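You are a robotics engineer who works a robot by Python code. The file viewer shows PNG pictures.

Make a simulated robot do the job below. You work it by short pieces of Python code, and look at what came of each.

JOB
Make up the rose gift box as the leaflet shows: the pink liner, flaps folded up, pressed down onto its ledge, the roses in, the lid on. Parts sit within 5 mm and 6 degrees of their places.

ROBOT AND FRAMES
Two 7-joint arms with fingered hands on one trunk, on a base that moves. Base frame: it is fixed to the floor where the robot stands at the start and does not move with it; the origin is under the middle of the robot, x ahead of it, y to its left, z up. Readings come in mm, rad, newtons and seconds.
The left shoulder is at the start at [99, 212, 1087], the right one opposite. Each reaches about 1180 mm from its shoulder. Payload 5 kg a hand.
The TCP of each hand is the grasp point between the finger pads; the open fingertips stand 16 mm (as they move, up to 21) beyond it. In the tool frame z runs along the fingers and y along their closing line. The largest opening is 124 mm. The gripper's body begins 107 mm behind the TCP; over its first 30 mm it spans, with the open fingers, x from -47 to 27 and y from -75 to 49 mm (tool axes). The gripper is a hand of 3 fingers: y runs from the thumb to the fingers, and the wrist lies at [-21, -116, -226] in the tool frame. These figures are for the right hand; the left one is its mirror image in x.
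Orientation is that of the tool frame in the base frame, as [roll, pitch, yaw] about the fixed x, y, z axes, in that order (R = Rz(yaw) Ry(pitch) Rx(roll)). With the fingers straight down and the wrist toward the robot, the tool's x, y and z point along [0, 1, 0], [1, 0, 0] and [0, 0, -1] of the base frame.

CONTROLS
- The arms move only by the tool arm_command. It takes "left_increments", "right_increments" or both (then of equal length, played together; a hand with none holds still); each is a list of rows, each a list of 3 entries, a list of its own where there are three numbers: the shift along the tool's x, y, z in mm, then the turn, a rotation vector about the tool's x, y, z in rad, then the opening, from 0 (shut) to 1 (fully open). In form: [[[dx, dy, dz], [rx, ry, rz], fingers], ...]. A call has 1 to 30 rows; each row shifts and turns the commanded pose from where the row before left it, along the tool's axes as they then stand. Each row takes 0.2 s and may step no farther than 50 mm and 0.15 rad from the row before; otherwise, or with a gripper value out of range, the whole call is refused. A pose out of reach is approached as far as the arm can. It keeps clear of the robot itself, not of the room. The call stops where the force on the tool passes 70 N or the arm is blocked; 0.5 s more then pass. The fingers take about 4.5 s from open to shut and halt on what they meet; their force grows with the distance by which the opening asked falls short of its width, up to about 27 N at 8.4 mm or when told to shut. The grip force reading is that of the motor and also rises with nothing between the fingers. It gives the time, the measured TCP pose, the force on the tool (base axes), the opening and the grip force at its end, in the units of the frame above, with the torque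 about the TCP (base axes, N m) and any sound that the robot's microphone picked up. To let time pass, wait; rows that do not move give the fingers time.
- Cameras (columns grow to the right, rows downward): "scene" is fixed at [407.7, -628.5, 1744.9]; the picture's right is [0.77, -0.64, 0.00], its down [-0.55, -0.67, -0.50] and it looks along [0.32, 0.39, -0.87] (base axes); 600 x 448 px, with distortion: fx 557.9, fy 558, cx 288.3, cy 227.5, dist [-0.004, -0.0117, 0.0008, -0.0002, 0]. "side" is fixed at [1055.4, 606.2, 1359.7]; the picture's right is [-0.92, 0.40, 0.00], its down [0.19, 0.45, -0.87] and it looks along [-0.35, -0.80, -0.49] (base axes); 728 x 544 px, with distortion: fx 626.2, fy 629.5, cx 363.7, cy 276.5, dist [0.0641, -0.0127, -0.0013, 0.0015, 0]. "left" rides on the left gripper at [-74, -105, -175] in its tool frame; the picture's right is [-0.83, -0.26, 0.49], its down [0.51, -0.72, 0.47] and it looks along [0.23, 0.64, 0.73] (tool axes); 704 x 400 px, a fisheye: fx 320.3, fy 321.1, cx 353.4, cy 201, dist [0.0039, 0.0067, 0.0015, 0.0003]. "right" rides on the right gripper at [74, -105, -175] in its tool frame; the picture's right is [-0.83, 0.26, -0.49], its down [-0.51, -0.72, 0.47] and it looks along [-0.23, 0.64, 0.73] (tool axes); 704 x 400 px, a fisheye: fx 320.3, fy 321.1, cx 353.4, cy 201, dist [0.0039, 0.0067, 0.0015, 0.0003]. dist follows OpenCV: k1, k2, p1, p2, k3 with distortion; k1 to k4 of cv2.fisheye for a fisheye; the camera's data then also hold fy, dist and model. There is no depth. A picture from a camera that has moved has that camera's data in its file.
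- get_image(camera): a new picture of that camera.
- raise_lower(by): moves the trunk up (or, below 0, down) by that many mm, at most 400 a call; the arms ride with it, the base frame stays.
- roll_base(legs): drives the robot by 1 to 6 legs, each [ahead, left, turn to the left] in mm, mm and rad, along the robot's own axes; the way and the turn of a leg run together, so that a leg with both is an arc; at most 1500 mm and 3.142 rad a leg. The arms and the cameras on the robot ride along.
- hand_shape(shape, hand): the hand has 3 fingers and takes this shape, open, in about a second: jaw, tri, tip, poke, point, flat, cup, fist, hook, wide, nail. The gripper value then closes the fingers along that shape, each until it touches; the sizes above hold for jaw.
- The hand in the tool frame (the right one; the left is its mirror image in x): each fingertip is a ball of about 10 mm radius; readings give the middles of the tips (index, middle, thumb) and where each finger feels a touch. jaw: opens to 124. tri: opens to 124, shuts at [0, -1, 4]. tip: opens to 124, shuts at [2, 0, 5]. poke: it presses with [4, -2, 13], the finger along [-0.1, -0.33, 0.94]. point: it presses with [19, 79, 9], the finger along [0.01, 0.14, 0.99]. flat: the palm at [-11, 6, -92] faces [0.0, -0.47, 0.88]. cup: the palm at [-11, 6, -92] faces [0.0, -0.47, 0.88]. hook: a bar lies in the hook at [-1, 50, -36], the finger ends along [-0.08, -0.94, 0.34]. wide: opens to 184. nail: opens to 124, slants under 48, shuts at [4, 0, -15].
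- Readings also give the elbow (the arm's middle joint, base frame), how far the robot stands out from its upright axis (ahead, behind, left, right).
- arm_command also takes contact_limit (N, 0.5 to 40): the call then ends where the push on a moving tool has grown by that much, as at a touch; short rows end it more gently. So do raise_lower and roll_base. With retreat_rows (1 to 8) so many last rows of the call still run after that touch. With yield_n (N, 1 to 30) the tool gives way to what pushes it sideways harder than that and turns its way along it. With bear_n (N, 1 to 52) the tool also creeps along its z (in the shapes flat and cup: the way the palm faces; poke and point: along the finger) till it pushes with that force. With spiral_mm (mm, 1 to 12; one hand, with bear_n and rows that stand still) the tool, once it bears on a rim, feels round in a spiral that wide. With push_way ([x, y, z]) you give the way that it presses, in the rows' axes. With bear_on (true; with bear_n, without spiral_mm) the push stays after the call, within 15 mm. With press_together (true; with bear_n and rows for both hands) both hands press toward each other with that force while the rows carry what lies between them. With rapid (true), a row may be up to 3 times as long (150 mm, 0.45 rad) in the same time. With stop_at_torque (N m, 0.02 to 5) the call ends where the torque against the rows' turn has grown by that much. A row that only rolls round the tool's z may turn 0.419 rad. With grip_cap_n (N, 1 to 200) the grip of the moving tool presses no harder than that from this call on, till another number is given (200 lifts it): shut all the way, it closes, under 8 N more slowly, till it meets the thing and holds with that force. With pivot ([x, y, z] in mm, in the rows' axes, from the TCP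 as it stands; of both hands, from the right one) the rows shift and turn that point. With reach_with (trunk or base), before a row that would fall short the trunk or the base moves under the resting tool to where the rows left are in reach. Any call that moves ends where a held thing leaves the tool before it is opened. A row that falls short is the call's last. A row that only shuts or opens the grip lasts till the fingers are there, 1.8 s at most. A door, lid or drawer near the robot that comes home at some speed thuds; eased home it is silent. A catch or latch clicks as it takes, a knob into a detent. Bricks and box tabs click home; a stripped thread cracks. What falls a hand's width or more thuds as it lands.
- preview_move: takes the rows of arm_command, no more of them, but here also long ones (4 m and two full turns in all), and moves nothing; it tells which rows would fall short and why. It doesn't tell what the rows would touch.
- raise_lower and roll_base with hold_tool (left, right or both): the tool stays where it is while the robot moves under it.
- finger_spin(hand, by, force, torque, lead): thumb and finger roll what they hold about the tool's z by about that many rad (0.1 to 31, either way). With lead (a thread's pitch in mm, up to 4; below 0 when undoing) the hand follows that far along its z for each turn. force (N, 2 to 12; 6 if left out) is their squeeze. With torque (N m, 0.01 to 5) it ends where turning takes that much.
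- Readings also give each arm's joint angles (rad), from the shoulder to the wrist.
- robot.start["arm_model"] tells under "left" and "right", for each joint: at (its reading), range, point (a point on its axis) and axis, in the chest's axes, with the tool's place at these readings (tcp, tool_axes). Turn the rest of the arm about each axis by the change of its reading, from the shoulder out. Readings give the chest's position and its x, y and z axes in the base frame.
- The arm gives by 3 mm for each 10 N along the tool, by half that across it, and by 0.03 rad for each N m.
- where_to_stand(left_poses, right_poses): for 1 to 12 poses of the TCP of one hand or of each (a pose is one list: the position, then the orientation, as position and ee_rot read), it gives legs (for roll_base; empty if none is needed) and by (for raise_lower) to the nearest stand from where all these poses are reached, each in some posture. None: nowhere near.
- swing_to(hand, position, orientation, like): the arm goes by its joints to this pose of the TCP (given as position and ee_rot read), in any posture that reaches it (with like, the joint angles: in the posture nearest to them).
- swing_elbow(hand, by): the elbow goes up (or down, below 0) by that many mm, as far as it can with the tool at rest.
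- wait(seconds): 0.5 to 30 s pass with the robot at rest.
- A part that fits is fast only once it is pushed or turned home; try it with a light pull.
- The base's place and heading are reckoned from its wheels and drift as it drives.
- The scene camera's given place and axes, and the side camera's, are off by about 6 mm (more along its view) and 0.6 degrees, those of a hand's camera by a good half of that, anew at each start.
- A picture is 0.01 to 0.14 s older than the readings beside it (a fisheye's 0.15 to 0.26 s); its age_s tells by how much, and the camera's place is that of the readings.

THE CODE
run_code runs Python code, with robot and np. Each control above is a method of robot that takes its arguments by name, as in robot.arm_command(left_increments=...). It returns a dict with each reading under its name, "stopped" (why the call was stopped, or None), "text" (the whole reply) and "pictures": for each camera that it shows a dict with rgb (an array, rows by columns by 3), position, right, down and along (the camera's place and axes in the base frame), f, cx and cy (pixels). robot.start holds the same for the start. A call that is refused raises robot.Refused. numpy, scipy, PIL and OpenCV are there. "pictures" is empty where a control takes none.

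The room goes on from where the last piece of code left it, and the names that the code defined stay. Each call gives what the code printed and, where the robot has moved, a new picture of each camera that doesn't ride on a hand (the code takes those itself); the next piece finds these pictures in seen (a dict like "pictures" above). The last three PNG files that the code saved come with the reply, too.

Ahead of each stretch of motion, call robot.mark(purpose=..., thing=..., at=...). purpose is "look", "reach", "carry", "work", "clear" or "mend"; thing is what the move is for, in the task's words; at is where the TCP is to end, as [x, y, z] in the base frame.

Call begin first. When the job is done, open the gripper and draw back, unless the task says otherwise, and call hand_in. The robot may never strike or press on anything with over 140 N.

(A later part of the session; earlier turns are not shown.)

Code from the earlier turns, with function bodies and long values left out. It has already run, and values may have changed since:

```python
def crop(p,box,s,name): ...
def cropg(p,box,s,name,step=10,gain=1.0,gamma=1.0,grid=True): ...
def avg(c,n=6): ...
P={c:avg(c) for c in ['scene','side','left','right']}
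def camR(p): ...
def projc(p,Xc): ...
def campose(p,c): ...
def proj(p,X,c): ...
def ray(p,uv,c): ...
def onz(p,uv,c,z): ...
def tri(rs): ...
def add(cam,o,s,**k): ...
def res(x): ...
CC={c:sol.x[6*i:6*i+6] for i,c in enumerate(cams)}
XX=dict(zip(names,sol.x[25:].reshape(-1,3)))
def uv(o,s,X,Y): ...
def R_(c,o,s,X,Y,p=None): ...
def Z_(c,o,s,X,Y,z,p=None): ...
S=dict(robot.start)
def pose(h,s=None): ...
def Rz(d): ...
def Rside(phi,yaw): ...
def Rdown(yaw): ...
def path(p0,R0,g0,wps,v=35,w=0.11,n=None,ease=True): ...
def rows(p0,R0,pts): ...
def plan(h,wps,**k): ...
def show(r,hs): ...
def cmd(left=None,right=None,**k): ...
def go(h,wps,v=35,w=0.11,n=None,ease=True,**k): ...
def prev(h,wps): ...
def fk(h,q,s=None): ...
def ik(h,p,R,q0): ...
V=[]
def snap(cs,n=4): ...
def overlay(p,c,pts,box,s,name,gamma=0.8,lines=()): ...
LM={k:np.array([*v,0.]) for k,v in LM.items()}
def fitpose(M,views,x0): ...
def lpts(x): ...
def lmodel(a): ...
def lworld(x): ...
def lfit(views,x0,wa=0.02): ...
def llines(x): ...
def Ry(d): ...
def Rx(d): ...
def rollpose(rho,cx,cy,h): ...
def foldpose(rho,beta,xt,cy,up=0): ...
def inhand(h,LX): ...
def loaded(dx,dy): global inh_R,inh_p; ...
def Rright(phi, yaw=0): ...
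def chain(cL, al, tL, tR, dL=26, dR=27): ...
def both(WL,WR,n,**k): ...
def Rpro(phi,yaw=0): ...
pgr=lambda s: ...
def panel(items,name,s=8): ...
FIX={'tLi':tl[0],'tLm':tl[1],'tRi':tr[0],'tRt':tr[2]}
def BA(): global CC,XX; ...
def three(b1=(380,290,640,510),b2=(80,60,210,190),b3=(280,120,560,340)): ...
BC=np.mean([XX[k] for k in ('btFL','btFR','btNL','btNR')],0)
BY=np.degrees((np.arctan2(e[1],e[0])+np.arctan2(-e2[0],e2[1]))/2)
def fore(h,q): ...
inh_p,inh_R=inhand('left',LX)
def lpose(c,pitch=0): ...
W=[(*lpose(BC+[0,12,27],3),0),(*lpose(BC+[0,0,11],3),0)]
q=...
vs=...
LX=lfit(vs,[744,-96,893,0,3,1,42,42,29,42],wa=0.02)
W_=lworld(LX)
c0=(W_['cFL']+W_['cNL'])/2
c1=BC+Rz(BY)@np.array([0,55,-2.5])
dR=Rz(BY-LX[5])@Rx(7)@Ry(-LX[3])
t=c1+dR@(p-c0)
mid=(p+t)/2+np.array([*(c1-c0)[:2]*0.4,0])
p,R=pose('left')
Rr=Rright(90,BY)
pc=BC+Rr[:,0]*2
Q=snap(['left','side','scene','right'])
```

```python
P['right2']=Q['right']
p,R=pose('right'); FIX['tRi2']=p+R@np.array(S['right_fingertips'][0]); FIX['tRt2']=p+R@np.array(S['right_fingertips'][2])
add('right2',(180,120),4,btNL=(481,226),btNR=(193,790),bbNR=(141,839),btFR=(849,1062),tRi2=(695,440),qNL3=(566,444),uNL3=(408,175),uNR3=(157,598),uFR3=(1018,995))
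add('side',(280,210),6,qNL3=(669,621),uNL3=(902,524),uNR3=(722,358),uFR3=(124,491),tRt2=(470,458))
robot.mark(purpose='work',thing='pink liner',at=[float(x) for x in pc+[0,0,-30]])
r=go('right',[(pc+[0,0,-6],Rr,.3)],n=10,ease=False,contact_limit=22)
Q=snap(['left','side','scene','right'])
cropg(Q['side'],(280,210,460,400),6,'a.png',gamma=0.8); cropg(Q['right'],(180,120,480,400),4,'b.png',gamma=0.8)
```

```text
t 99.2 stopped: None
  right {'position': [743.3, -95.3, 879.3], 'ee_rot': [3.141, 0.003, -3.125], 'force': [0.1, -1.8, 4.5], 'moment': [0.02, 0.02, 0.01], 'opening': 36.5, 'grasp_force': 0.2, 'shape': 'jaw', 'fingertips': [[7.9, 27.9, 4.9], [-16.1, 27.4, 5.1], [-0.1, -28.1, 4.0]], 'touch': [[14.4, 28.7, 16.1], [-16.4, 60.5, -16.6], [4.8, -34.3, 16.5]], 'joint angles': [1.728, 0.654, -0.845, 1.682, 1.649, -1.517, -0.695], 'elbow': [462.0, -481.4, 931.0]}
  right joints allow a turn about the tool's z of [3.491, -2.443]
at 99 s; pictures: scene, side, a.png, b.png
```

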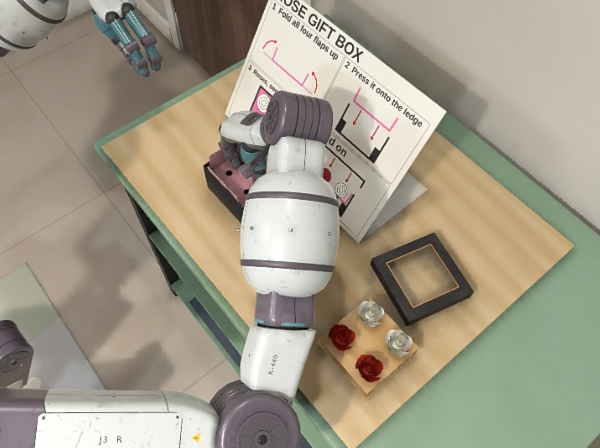

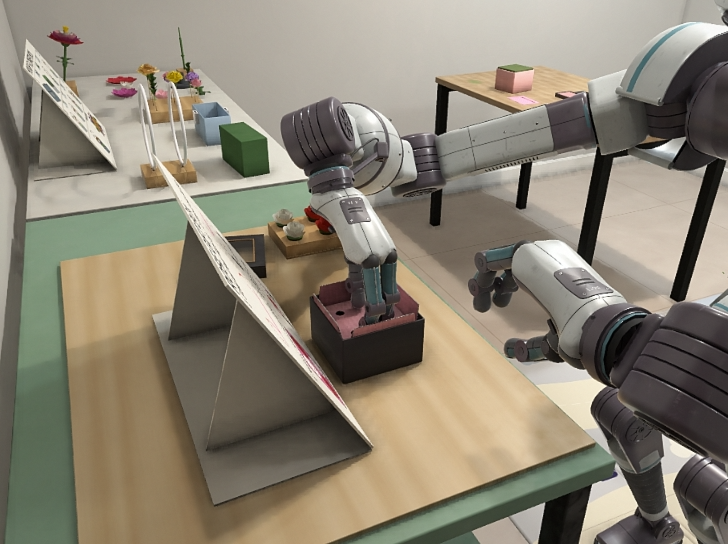

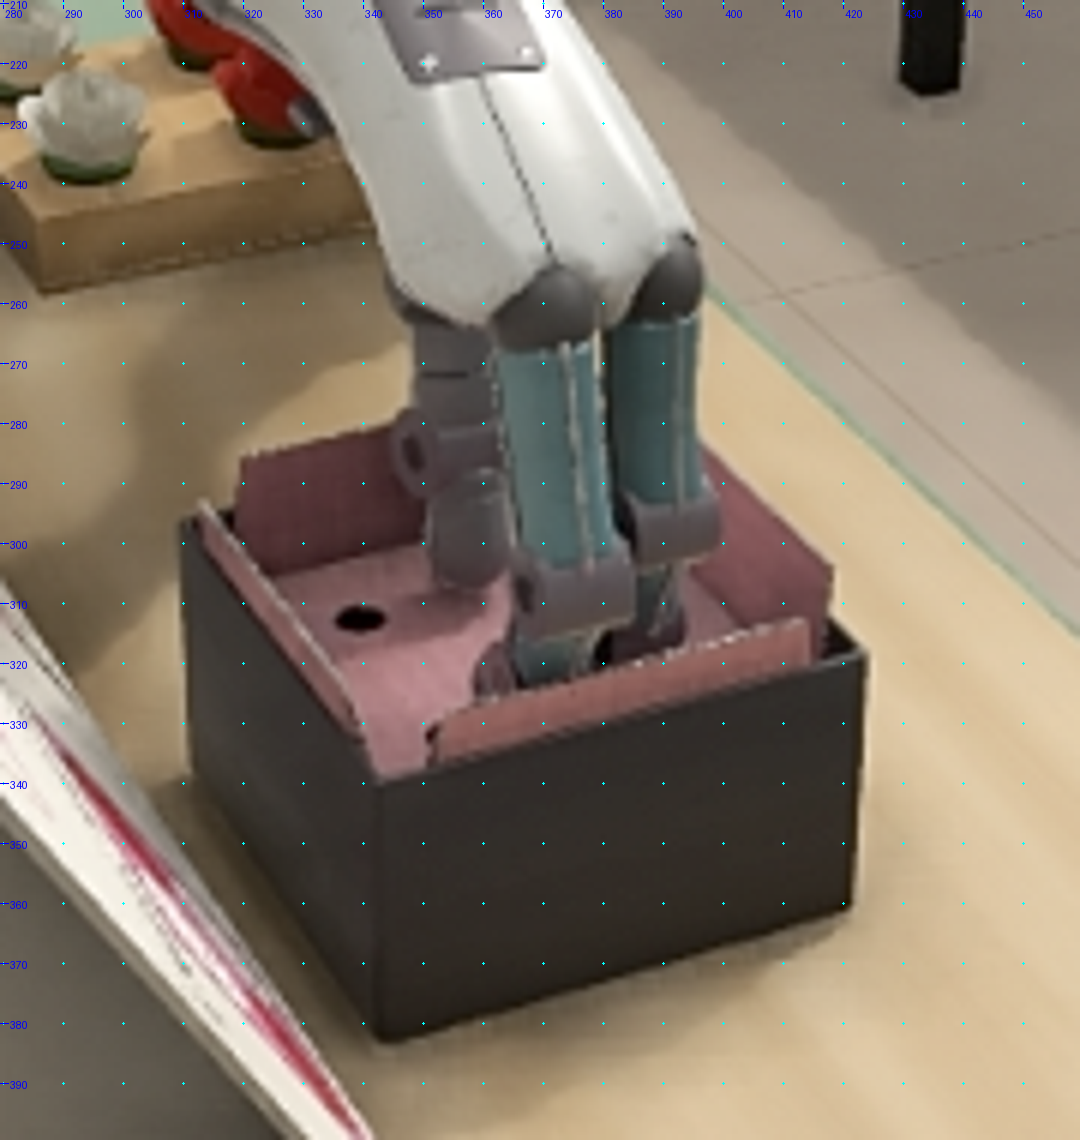

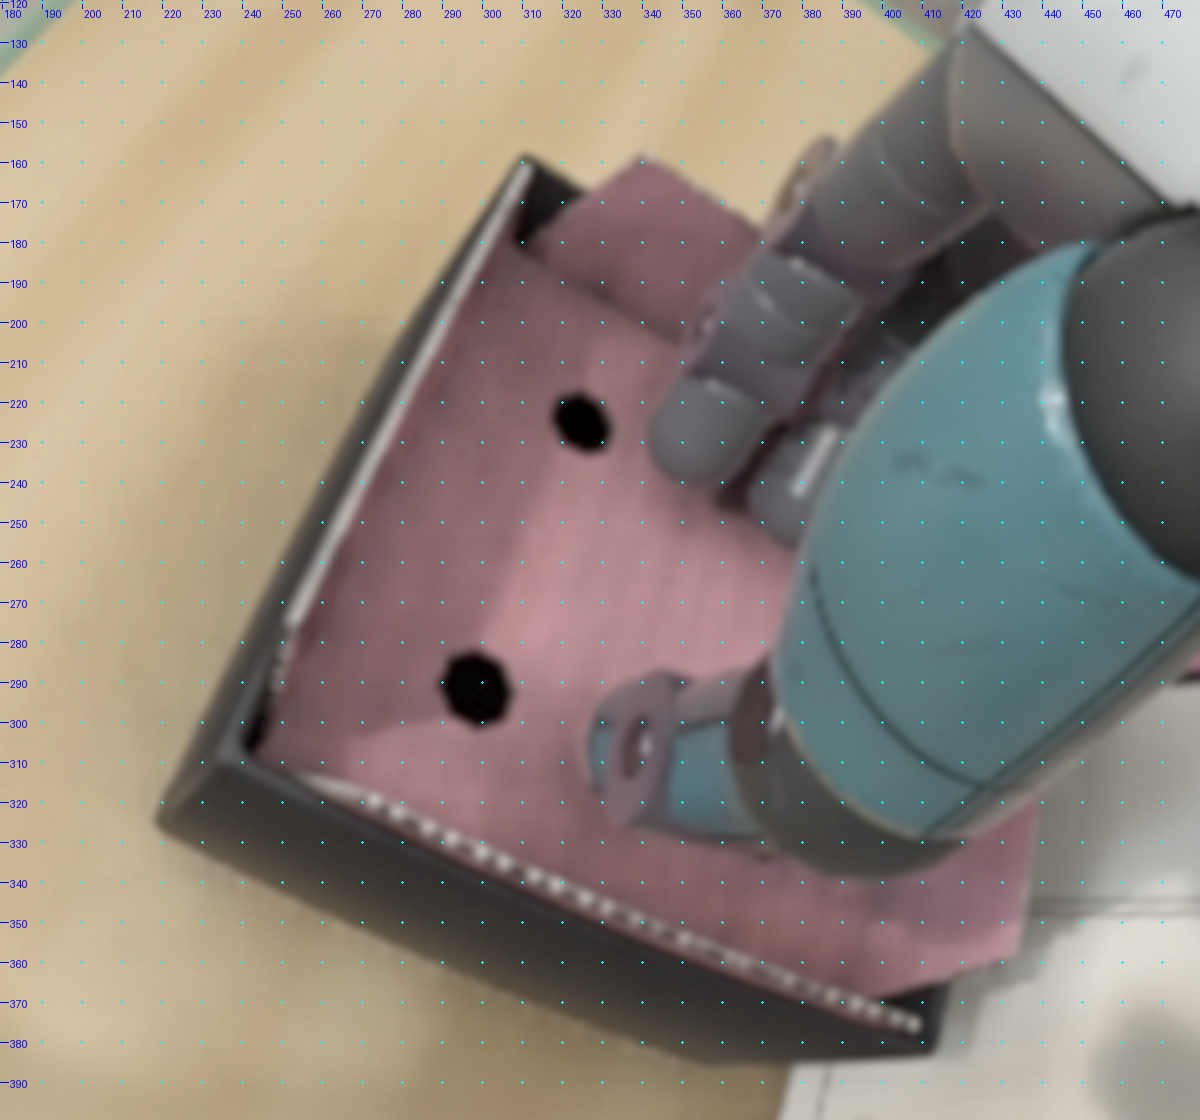

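```python
for s_,d_ in V:
    if abs(s_['clock']-75.3)<0.05: break
p,R=pose('left',s_)
for n,q,x in [('DIP',(698,505),28),('PIP',(826,414),31),('MCP',(1125,445),22),('IP',(781,748),13),('TMCP',(941,850),12),('PIPtop',(835,365),22),('DIPtop',(675,468),20),('IPout',(765,795),5)]:
    t,v=R_('side',(380,290),5,*q,p=d_['side']); t=R.T@(t-p); v=R.T@v
    print(n,t+v*(x-t[0])/v[0])
p,R=pose('right')
for n,q,x in [('DIP',(490,672),-28),('PIP',(524,597),-31),('IP',(412,458),-13)]:
    t,v=R_('side',(280,210),6,*q,p=Q['side']); t=R.T@(t-p); v=R.T@v
    print(n,t+v*(x-t[0])/v[0])
for s_,d_ in V:
    if abs(s_['clock']-57.0)<0.05: break
cropg(Q['left'],(300,100,520,320),5,'a.png',gamma=0.8)
```

```text
DIP [ 28.    26.33 -11.17]
PIP [ 31.    45.89 -41.74]
MCP [  22.     44.08 -101.69]
IP [ 13.   -19.1  -27.88]
TMCP [ 12.   -34.01 -65.78]
PIPtop [ 22.    58.41 -35.92]
DIPtop [20.   35.61  2.27]
IPout [  5.   -28.01 -19.63]
DIP [-28.    44.29 -11.86]
PIP [-31.    68.49 -46.19]
IP [-13.   -33.92 -23.14]
at 99 s; pictures: a.png
```

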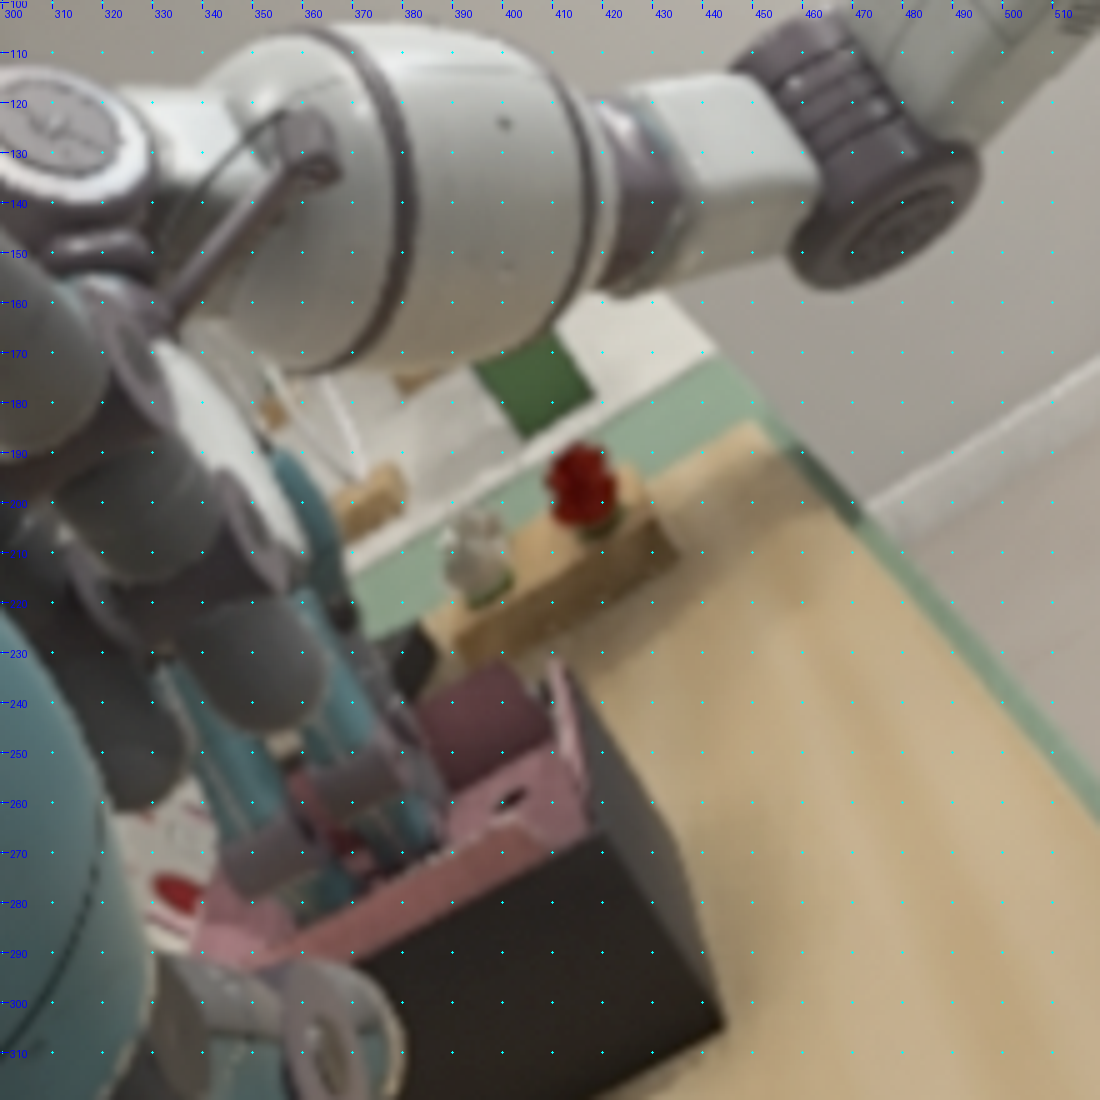

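```python
p,R=pose('right'); pc2=pc-Rr[:,1]*6
r=go('right',[(p+[0,-1,4],Rr,.25),(np.r_[pc2[:2],p[2]+3],Rr,.14)],n=5)
r=go('right',[(np.r_[pc2[:2],846],Rr,.14)],n=14,ease=False,contact_limit=13)
Q=snap(['left','side','scene','right'])
p,R=pose('right'); print([p+R@np.array(t) for t in S.get('right_touch',[]) if t])
cropg(Q['side'],(280,210,460,400),6,'a.png',gamma=0.7); cropg(Q['right'],(180,120,480,400),4,'b.png',gamma=0.7)
```

```text
t 100.1 stopped: stopped in row 3 (right hand): the held thing left the tool; the commanded pose is now the measured one
  right {'position': [743.9, -96.5, 879.6], 'ee_rot': [-3.141, -0.009, -3.116], 'force': [-0.1, 0.5, 0.0], 'moment': [0.02, -0.02, 0.01], 'opening': 30.4, 'grasp_force': 12.4, 'shape': 'jaw', 'fingertips': [[8.1, 24.4, 5.6], [-16.0, 24.6, 5.2], [0.8, -24.6, 2.4]], 'joint angles': [1.733, 0.653, -0.845, 1.67, 1.662, -1.531, -0.702], 'elbow': [462.7, -480.4, 930.6]}
  right joints allow a turn about the tool's z of [3.491, -2.443]
  stopped in row 3 (right hand) the held thing left the tool; the commanded pose is now the measured one
t 101.4 stopped: stopped in row 6 (right hand): the held thing left the tool; the commanded pose is now the measured one
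  right {'position': [742.7, -99.6, 869.6], 'ee_rot': [-3.141, -0.009, -3.116], 'force': [-0.1, -0.7, 0.8], 'moment': [0.05, 0.04, -0.01], 'opening': 15.4, 'grasp_force': 0.1, 'shape': 'jaw', 'fingertips': [[7.4, 18.6, 4.7], [-16.4, 17.6, 5.2], [0.2, -18.6, 3.1]], 'touch': [[14.5, 20.4, 16.7], None, None], 'joint angles': [1.716, 0.656, -0.845, 1.67, 1.656, -1.522, -0.714], 'elbow': [461.5, -482.9, 926.3]}
  right joints allow a turn about the tool's z of [3.491, -2.443]
  stopped in row 6 (right hand) the held thing left the tool; the commanded pose is now the measured one
[array([727.53, -79.59, 853.02])]
at 102 s; pictures: scene, side, a.png, b.png
```

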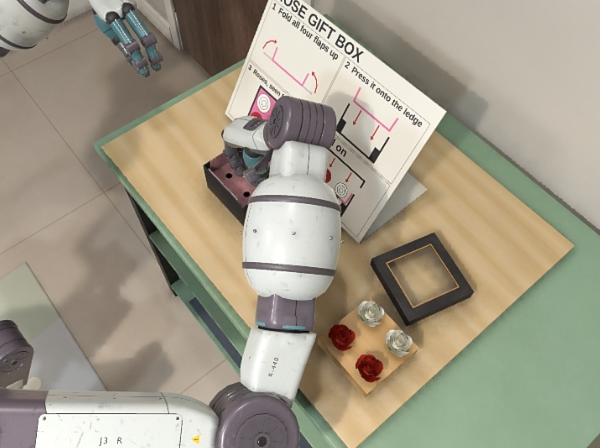

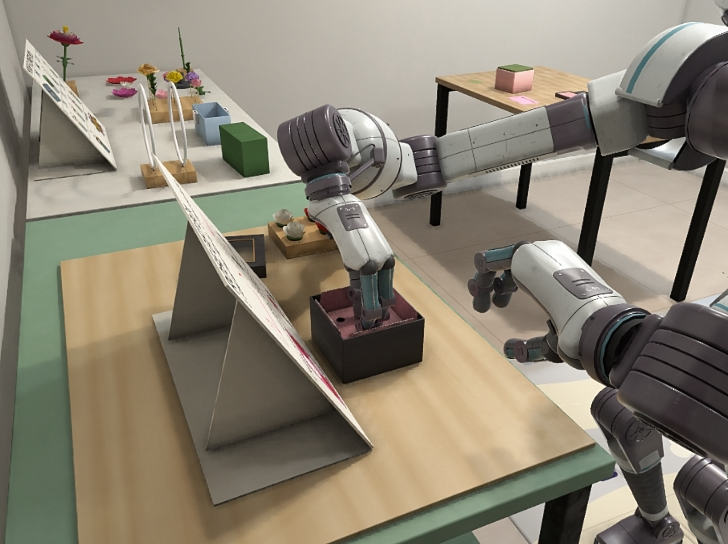

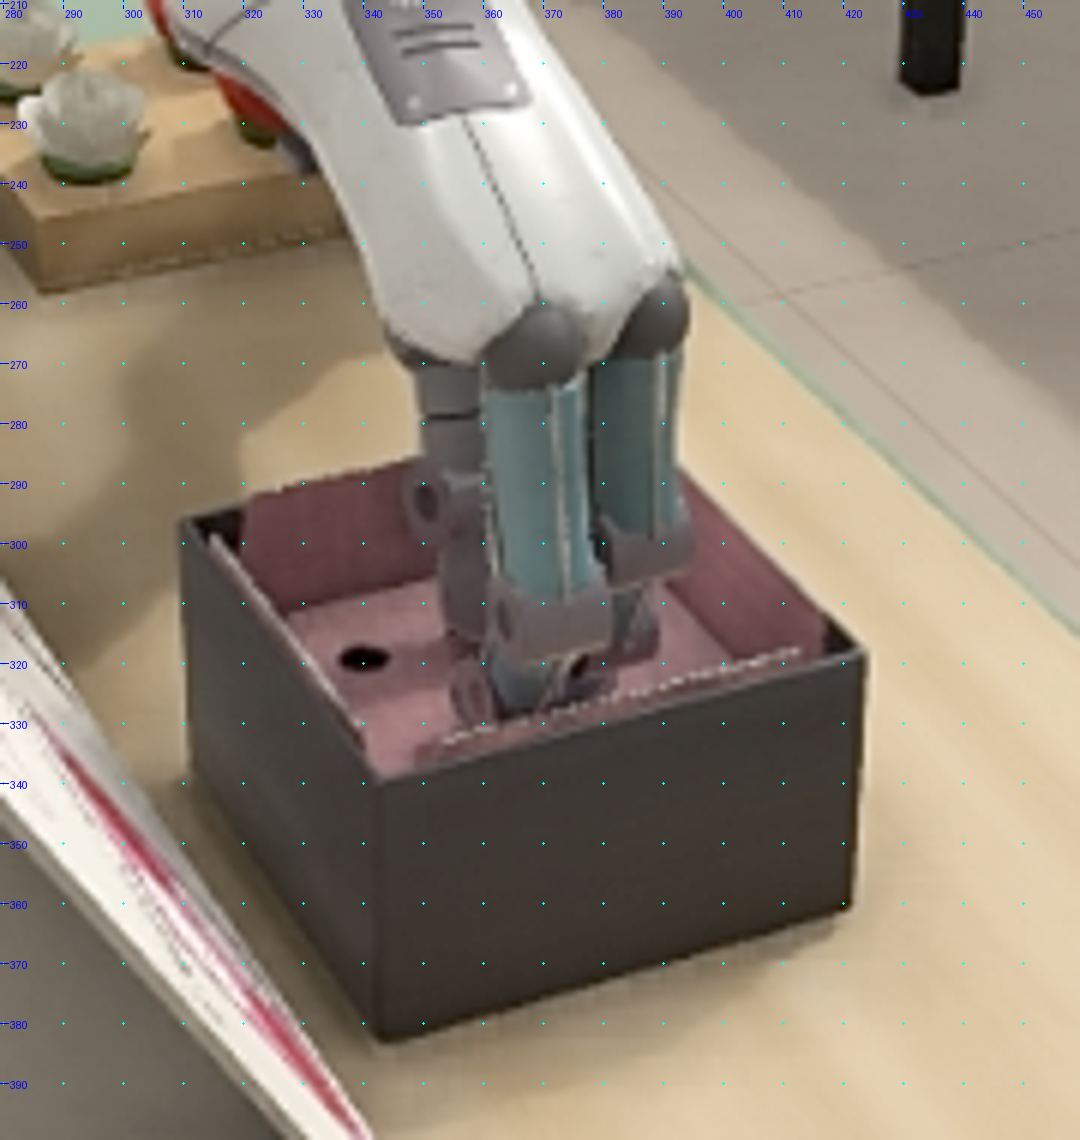

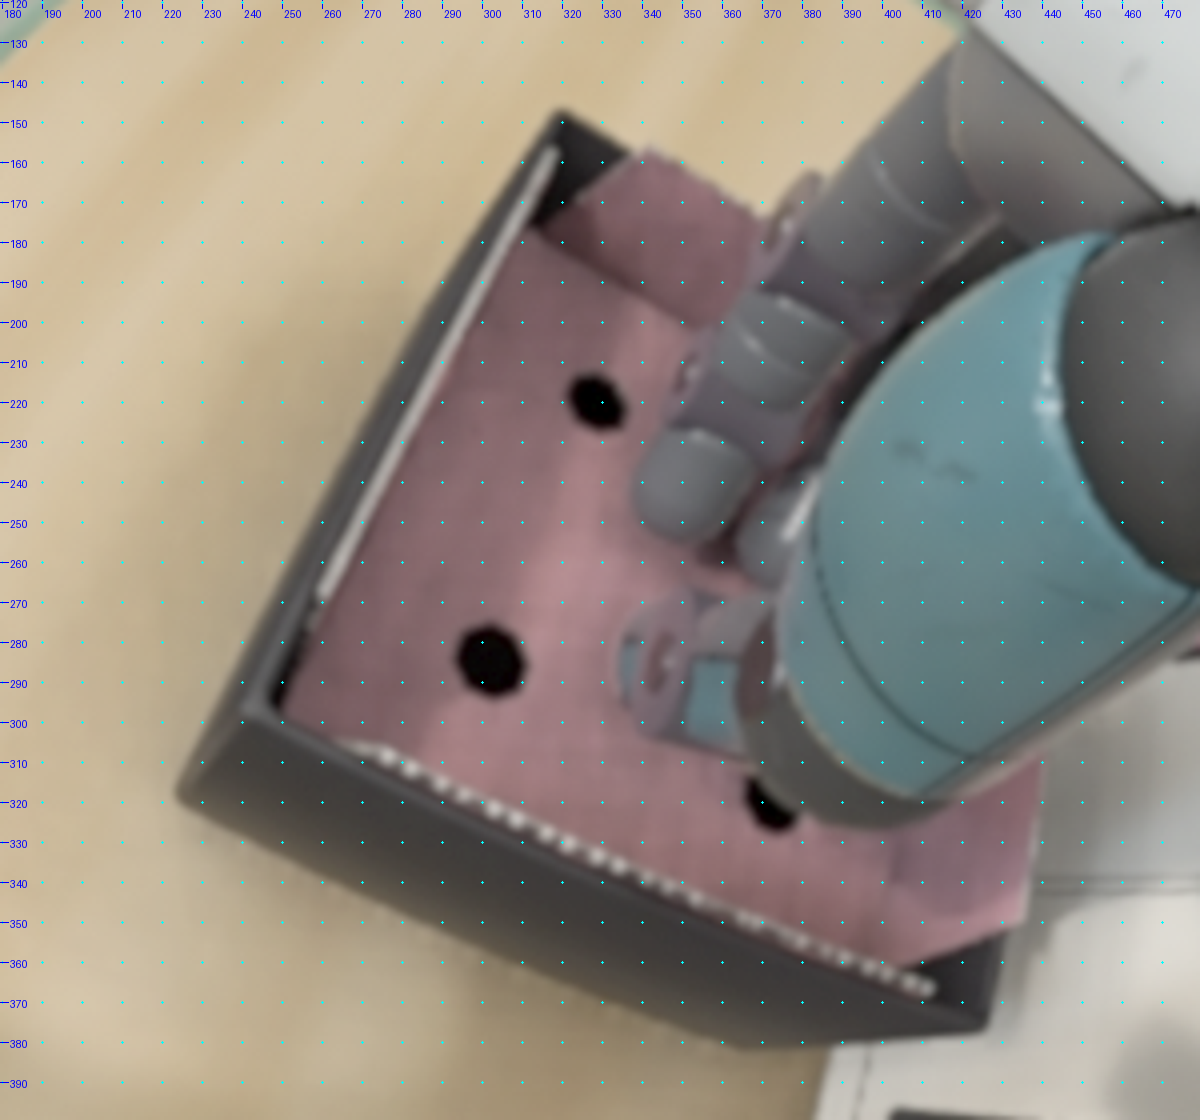

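```python
r=go('right',[(np.r_[pc2[:2]+[0,1],847],Rr,.14)],n=11,ease=False,contact_limit=11)
Q=snap(['left','side','scene','right'])
p,R=pose('right'); print([p+R@np.array(t) for t in S.get('right_touch',[]) if t])
cropg(Q['side'],(280,210,460,400),6,'a.png',gamma=0.7); cropg(Q['right'],(180,120,480,400),4,'b.png',gamma=0.7)
cropg(Q['scene'],(310,290,430,405),9,'c.png',gamma=0.8)
```

```text
t 103.8 stopped: stopped in row 9 (right hand): the force on the tool changed by as much as was asked; the commanded pose now lies on the row's line, as far along as the tool got
  right {'position': [743.5, -100.7, 859.8], 'ee_rot': [-3.141, -0.01, -3.118], 'force': [-0.6, 1.1, 2.4], 'moment': [-0.05, 0.01, -0.03], 'opening': 16.2, 'grasp_force': 0.0, 'shape': 'jaw', 'fingertips': [[7.5, 17.7, 4.5], [-16.1, 18.8, 4.9], [0.6, -19.1, 3.6]], 'touch': [None, None, [4.4, -24.9, 17.6]], 'joint angles': [1.703, 0.658, -0.845, 1.67, 1.646, -1.517, -0.721], 'elbow': [458.8, -481.4, 920.0]}
  right joints allow a turn about the tool's z of [3.491, -2.443]
  stopped in row 9 (right hand) the force on the tool changed by as much as was asked; the commanded pose now lies on the row's line, as far along as the tool got
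[array([ 739.51, -125.71,  842.26])]
at 104 s; pictures: scene, side, a.png, b.png, c.png
```

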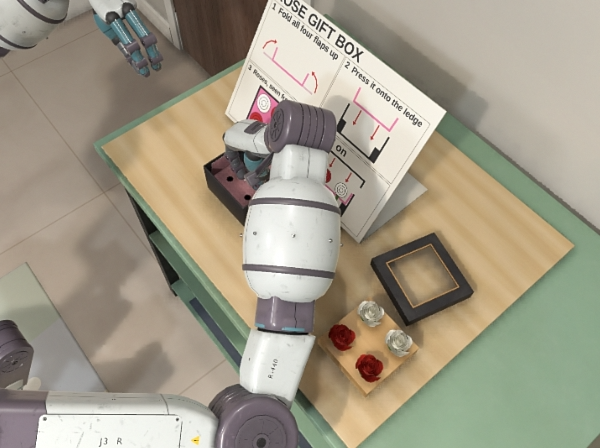

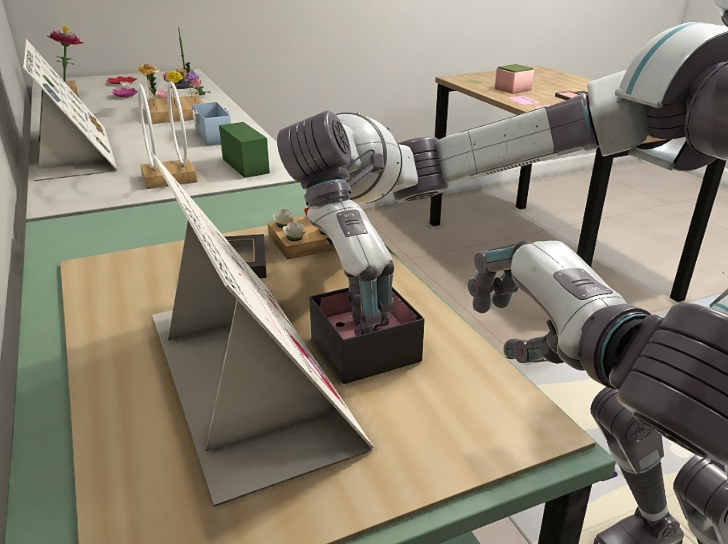

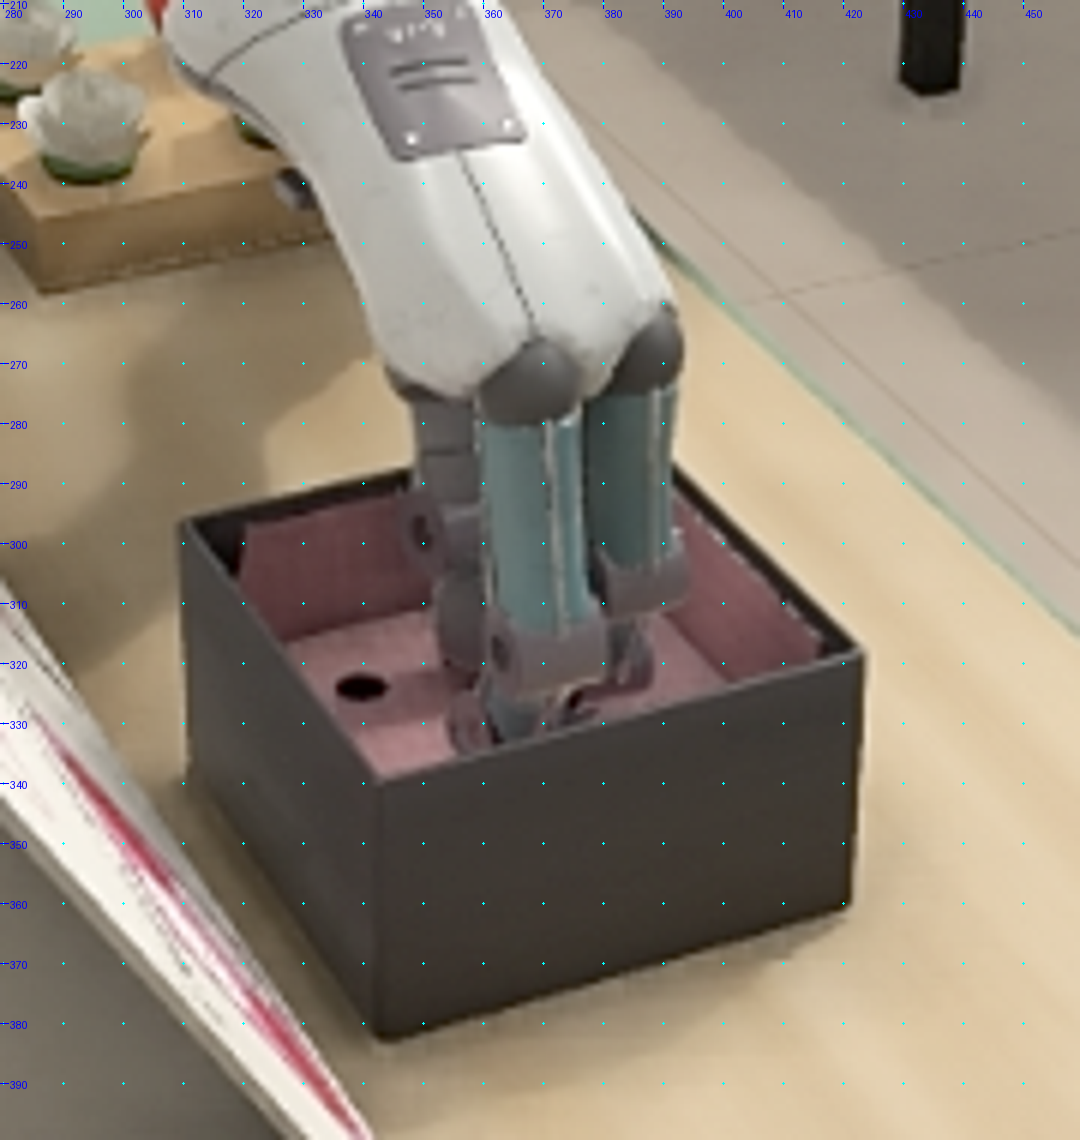

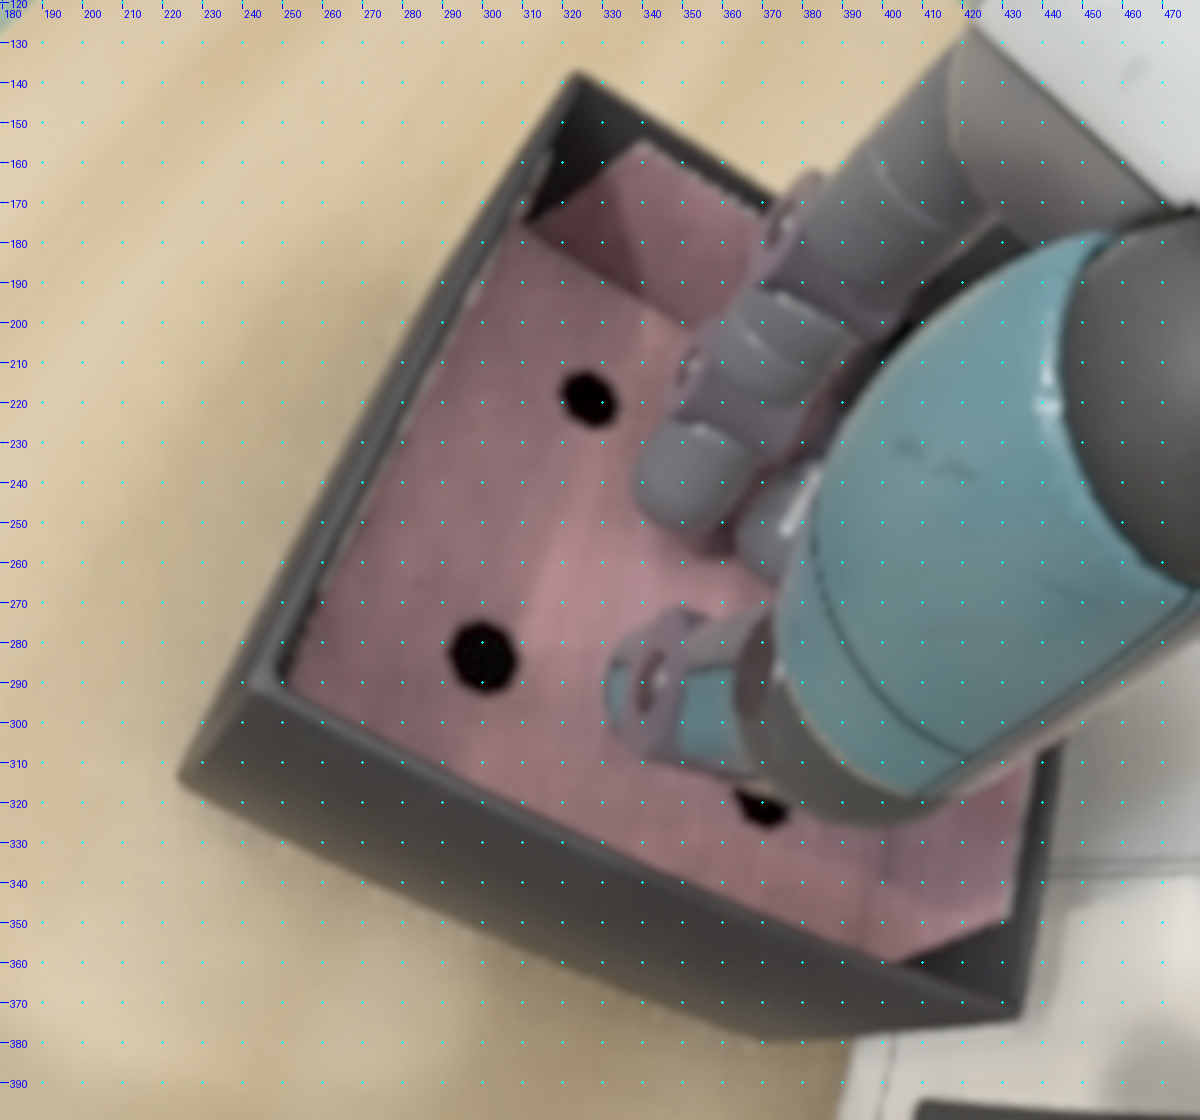

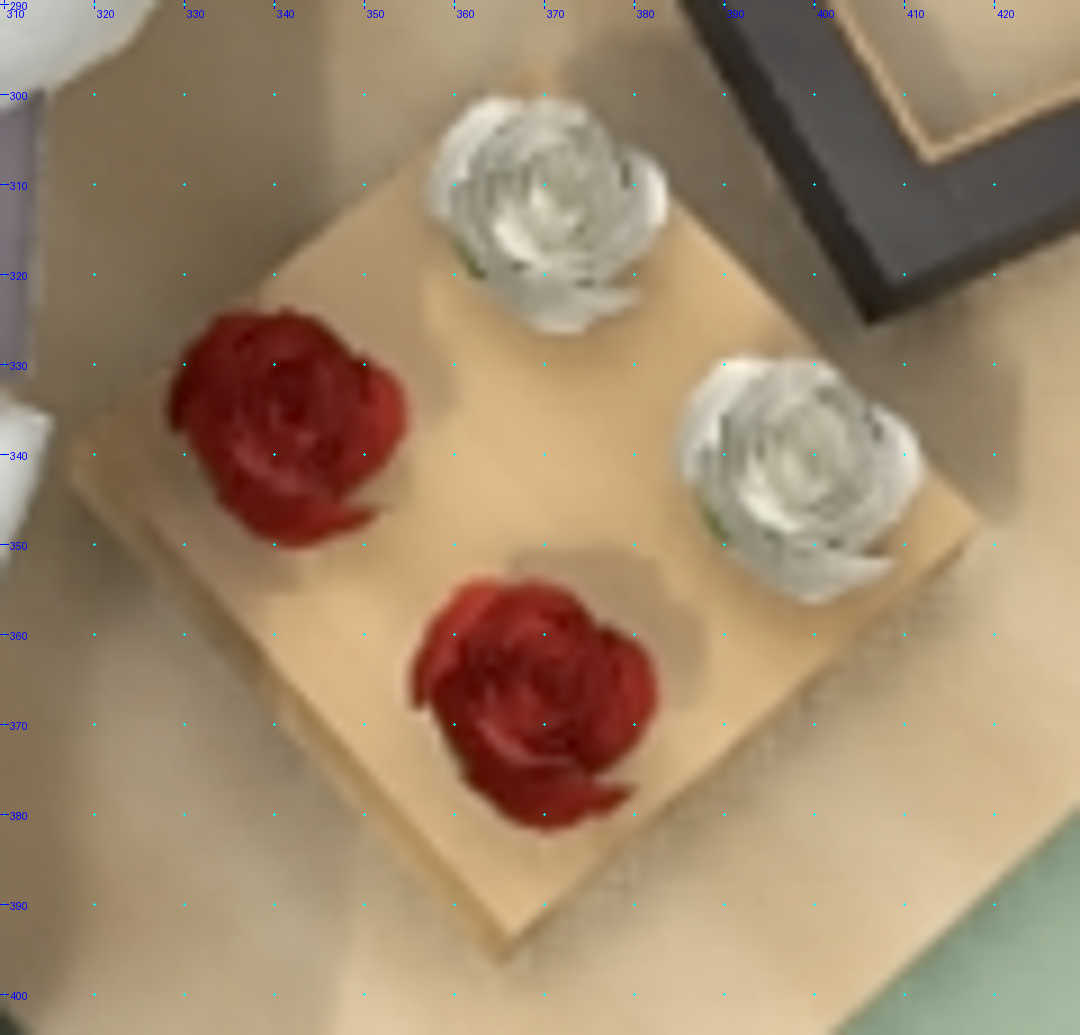

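```python
P['right3']=Q['right']
p,R=pose('right'); FIX['tRi3']=p+R@np.array(S['right_fingertips'][0])
add('right3',(180,120),4,btNL=(575,68),btNR=(247,685),bbNR=(175,780),btFR=(1022,1020),tRi3=(680,487))
BA()
BC=np.mean([XX[k] for k in ('btFL','btFR','btNL','btNR')],0)
print('ledge',XX['ledFL'])
vs=[('side',Q['side'],(280,210),6,dict(hFR=(361,687),fRF=(245,525))),
('right',Q['right'],(180,120),4,dict(hNL=(589,399),hNR=(484,658),fLN=(642,139),fFR=(1013,914),cNL=(518,221),fNL=(549,151)))]
LX=lfit(vs,[744,-96,842,0,0,1,85,85,85,85],wa=0.3)
print(LX[:3]-BC)
# ledge lines in the first side picture
Rb=Rz(BY)
def onplane(c,p,o,s,X,Y,ax,val):
    t,v=R_(c,o,s,X,Y,p=p); t=Rb.T@(t-BC); v=Rb.T@v; return t+v*(val-t[ax])/v[ax]
print('ledge at R wall',onplane('side',P['side'],(295,270),8,400,331,1,-59.3),onplane('side',P['side'],(295,270),8,708,255,1,-59.3))
print('liner crease R',onplane('side',Q['side'],(280,210),6,350,628,1,-55), 'N',onplane('side',Q['side'],(280,210),6,700,652,0,-55))
panel([(Q['scene'],(195,145,260,215)),(Q['left'],(360,220,440,310))],'a.png',s=9)
```

```text
zt 809.6939506136147 rms 0.8926658479621249
scene [2.61 1.44 4.94] [0.01 0.31 0.92]
side [-1.1   1.66  3.07] [-0.11 -0.25 -0.17]
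left [ 2.77 -0.78  3.91] [-0.02  0.51  0.02]
right [0.5  1.68 2.66] [-0.33  0.06 -0.13]
   left [-0.51  0.17  0.01] [-0.06  0.02 -0.04]
   right [ 0.49  0.4  -0.67] [ 0.05  0.04 -0.09]
   left1 [ 0.36  0.69 -0.01] [ 0.06 -0.01 -0.07]
   left2 [-0.65  0.29  0.03] [ 0.03  0.03 -0.03]
   left3 [ 0.45 -0.84 -0.06] [-0.04  0.07  0.25]
   right1 [-0.54  1.32 -0.2 ] [0.02 0.   0.1 ]
   left4 [ 0.62 -0.45  0.16] [-0.   -0.04 -0.03]
   right2 [ 0.33 -1.29  0.07] [-0.06 -0.03  0.06]
   right3 [-0.23 -0.23  0.99] [-0.07 -0.   -0.09]
tLi [ 0.4  -0.63  0.13]
tLm [-0.26  0.12 -0.56]
tRi [0.52 0.11 0.98]
tRt [ 1.59 -0.64 -0.42]
tRi2 [-0.25  1.12  0.7 ]
tRt2 [ 0.61 -0.24 -0.02]
tRi3 [0.1  0.   0.03]
h [716.33 127.44 810.8 ]
bt [744.84 -96.72 882.48]
lt [ 867.08 -447.1   833.04]
ledge [789.3  -49.7  842.66]
liner xyz, roll(y) pitch(x) yaw, F N L R [745.98 -96.24 844.68  -1.01   1.01   1.71  83.45  84.41  84.35  84.79] rms 0.3841489687754925
[  1.14   0.47 -37.8 ]
ledge at R wall [  6.92 -59.3  -39.24] [-59.3  -59.3  -39.25]
liner crease R [ 19.87 -55.   -39.24] N [-55.    -6.34 -38.44]
at 104 s; pictures: a.png
```

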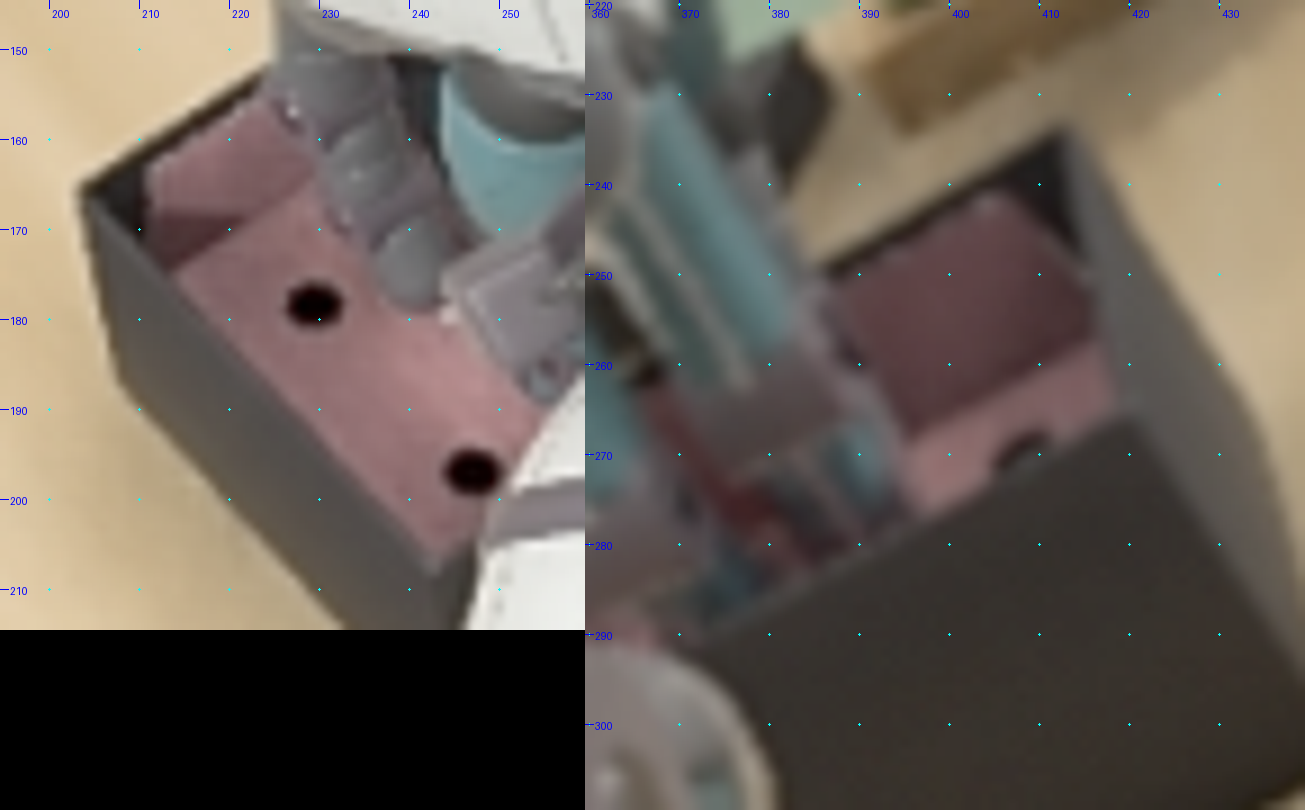

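```python
HO={k:np.array([745.5,-96.5,844.5])+Rz(1.5)@LM['h'+k] for k in ('FL','FR','NL','NR')}
print(HO, Z_('scene',(195,145),9,314,305,844.5,p=Q['scene']),Z_('scene',(195,145),9,472,472,844.5,p=Q['scene']))
RO={}
for n,a,b,c in [('wFL',(366,560),(294,403),(672,315)),('wFR',(533,738),(458,503),(582,213)),('rNL',(191,703),(211,543),(932,275)),('rNR',(358,888),(390,650),(835,175))]:
    RO[n]=tri([R_('scene',(310,220),6,*a),R_('right',(225,85),5,*b),R_('side',(210,190),8,*c)]); print(n,RO[n])
print('block',np.mean([XX['kt'+k] for k in ('FL','FR','NL','NR')],0),np.mean(list(RO.values()),0))
print('calyx',Z_('side',(210,190),8,613,378,838),Z_('side',(210,190),8,741,378,838),Z_('side',(210,190),8,677,406,836))
for k,h in [('NR',45),('FR',135),('NL',-45),('FL',225),('FL',-135)]:
    W=[([735,-448,930],Rdown(45),.3),([740,-270,940],Rdown((45+h)/2),.3),(HO[k]+[0,0,85],Rdown(h),.3),(HO[k]+[0,0,32],Rdown(h),.3)]
    print(k,h); t=prev('right',W)
    q=np.array(S['right_joint angles'])
    for i,(p,R,g) in enumerate(path(*pose('right'),0,W,n=40,ease=False)): q,e=ik('right',p,R,q)
    print('   ',q,round(e,1),fk('right',q)[2][3],fk('right',q)[2][5])
```

```text
{'FL': array([772.76, -67.78, 844.5 ]), 'FR': array([ 774.22, -123.76,  844.5 ]), 'NL': array([716.78, -69.24, 844.5 ]), 'NR': array([ 718.24, -125.22,  844.5 ])} [716.69 -68.87 844.5 ] [ 717.64 -125.01  844.5 ]
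wFL [ 738.07 -447.29  855.47]
wFR [ 738.99 -513.64  854.94]
rNL [ 672.17 -447.66  853.91]
rNR [ 672.79 -514.22  853.81]
block [ 704.54 -480.21  835.71] [ 705.5  -480.7   854.53]
calyx [ 751.63 -455.85  838.  ] [ 723.45 -443.46  838.  ] [ 741.19 -438.96  836.  ]
NR 45
every row is in reach
right fingertips at the last pose, as now bent (base frame): [[725.0, -107.0, 870.0], [742.0, -123.0, 870.0], [704.0, -139.0, 871.0]]
    [ 1.65  0.83 -0.85  2.01  1.22 -1.35  0.21] 0.0 [ 403.85 -547.71  931.76] [ 651.46 -222.13 1101.96]
FR 135
every row is in reach
right fingertips at the last pose, as now bent (base frame): [[755.0, -117.0, 870.0], [771.0, -99.0, 871.0], [787.0, -138.0, 872.0]]
    [ 1.84  0.48 -0.9   1.31  1.8  -1.96 -1.46] 0.0 [ 515.04 -410.67  956.96] [ 871.07 -190.5  1102.01]
NL -45
every row is in reach
right fingertips at the last pose, as now bent (base frame): [[735.0, -77.0, 870.0], [718.0, -94.0, 870.0], [703.0, -56.0, 871.0]]
    [ 2.2   0.56 -1.54  1.99  1.04 -1.96  2.1 ] 0.0 [ 523.7  -434.86 1090.15] [ 619.82   -2.54 1101.99]
FL 225
every row is in reach
right fingertips at the last pose, as now bent (base frame): [[765.0, -86.0, 871.0], [747.0, -70.0, 870.0], [786.0, -55.0, 872.0]]
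    [ 2.48  0.24 -2.01  1.29  2.04 -1.95 -2.99] 0.0 [ 556.57 -296.06 1204.54] [ 839.43   29.13 1102.03]
FL -135
right hand would fall short: row 4 (row 4: joint 3, 7 at its end (1 is at the shoulder); short by 36.0 mm and 0.017 rad; another posture of the arm reaches the last pose; with reach_with the robot looks for a place from which the rows are in reach)
right fingertips at the last pose, as now bent (base frame): [[765.0, -86.0, 871.0], [747.0, -70.0, 870.0], [786.0, -55.0, 872.0]]
    [ 2.74  0.01 -2.57  1.27  2.49 -1.66  3.  ] 9.9 [ 523.48 -195.69 1310.87] [ 845.54   26.78 1103.38]
at 104 s; pictures: scene, side
```

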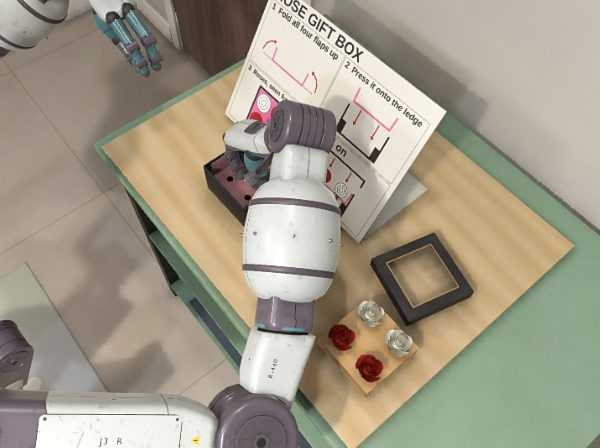

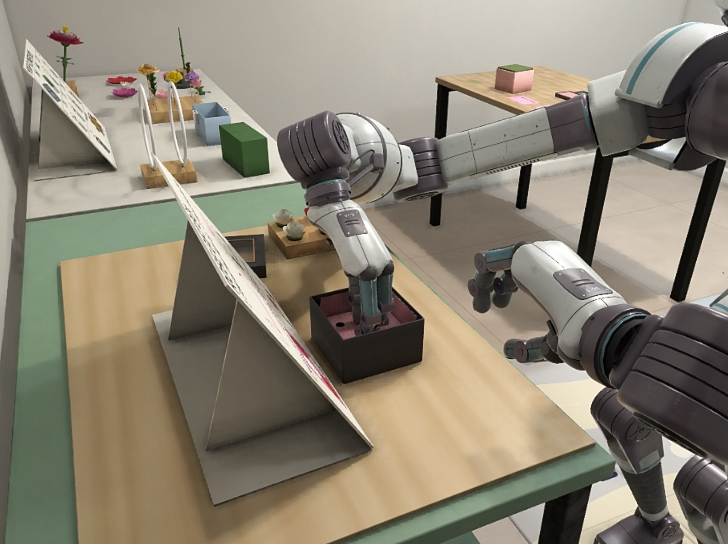

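```python
p,R=pose('right')
R45=Rdown(45); off=np.array([-3,1,0.])
def gpos(n,R,z=860.5): return np.r_[RO[n][:2],z]-R@off
g=gpos('wFL',R45)
robot.mark(purpose='reach',thing='white rose',at=[float(x) for x in g])
r=go('right',[(p+[0,0,50],R,.14),(np.r_[(p[:2]+g[:2])/2,935],Rdown(68),.3),(g+[0,0,38],R45,.42)],v=28,w=0.1)
Q=snap(['side','scene','right'])
def circ(c,r,z): return [[c[0]+r*np.cos(a),c[1]+r*np.sin(a),z] for a in np.linspace(0,2*np.pi,17)]
overlay(Q['right'],CC['right'],[np.r_[c[:2],z] for c in RO.values() for z in (836,854.5,868)]+[XX['kt'+k] for k in HO],(180,120,480,400),4,'b.png',lines=[circ(c,15.3,837) for c in RO.values()])
p,R=pose('right'); tips=[p+R@np.array(t) for t in S['right_fingertips']]
overlay(Q['side'],CC['side'],tips+[np.r_[c[:2],z] for c in RO.values() for z in (854.5,868)],(240,160,360,270),9,'a.png',lines=[circ(c,15.3,837) for c in RO.values()])
overlay(Q['scene'],CC['scene'],list(HO.values()),(195,125,305,235),9,'c.png',gamma=0.7)
```

```text
t 107.9 stopped: None
  right {'position': [734.2, -447.2, 896.5], 'ee_rot': [3.136, 0.002, 2.352], 'force': [-0.5, 0.2, 0.4], 'moment': [0.01, -0.01, 0.01], 'opening': 50.8, 'grasp_force': 0.0, 'shape': 'jaw', 'fingertips': [[9.3, 36.4, 4.5], [-17.1, 35.8, 5.1], [0.3, -36.4, 4.2]], 'joint angles': [1.494, 1.227, -0.611, 1.71, 1.653, -1.283, -0.435], 'elbow': [252.1, -656.8, 995.1]}
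  right joints allow a turn about the tool's z of [3.316, -2.618]
at 108 s; pictures: scene, side, b.png, a.png, c.png
```

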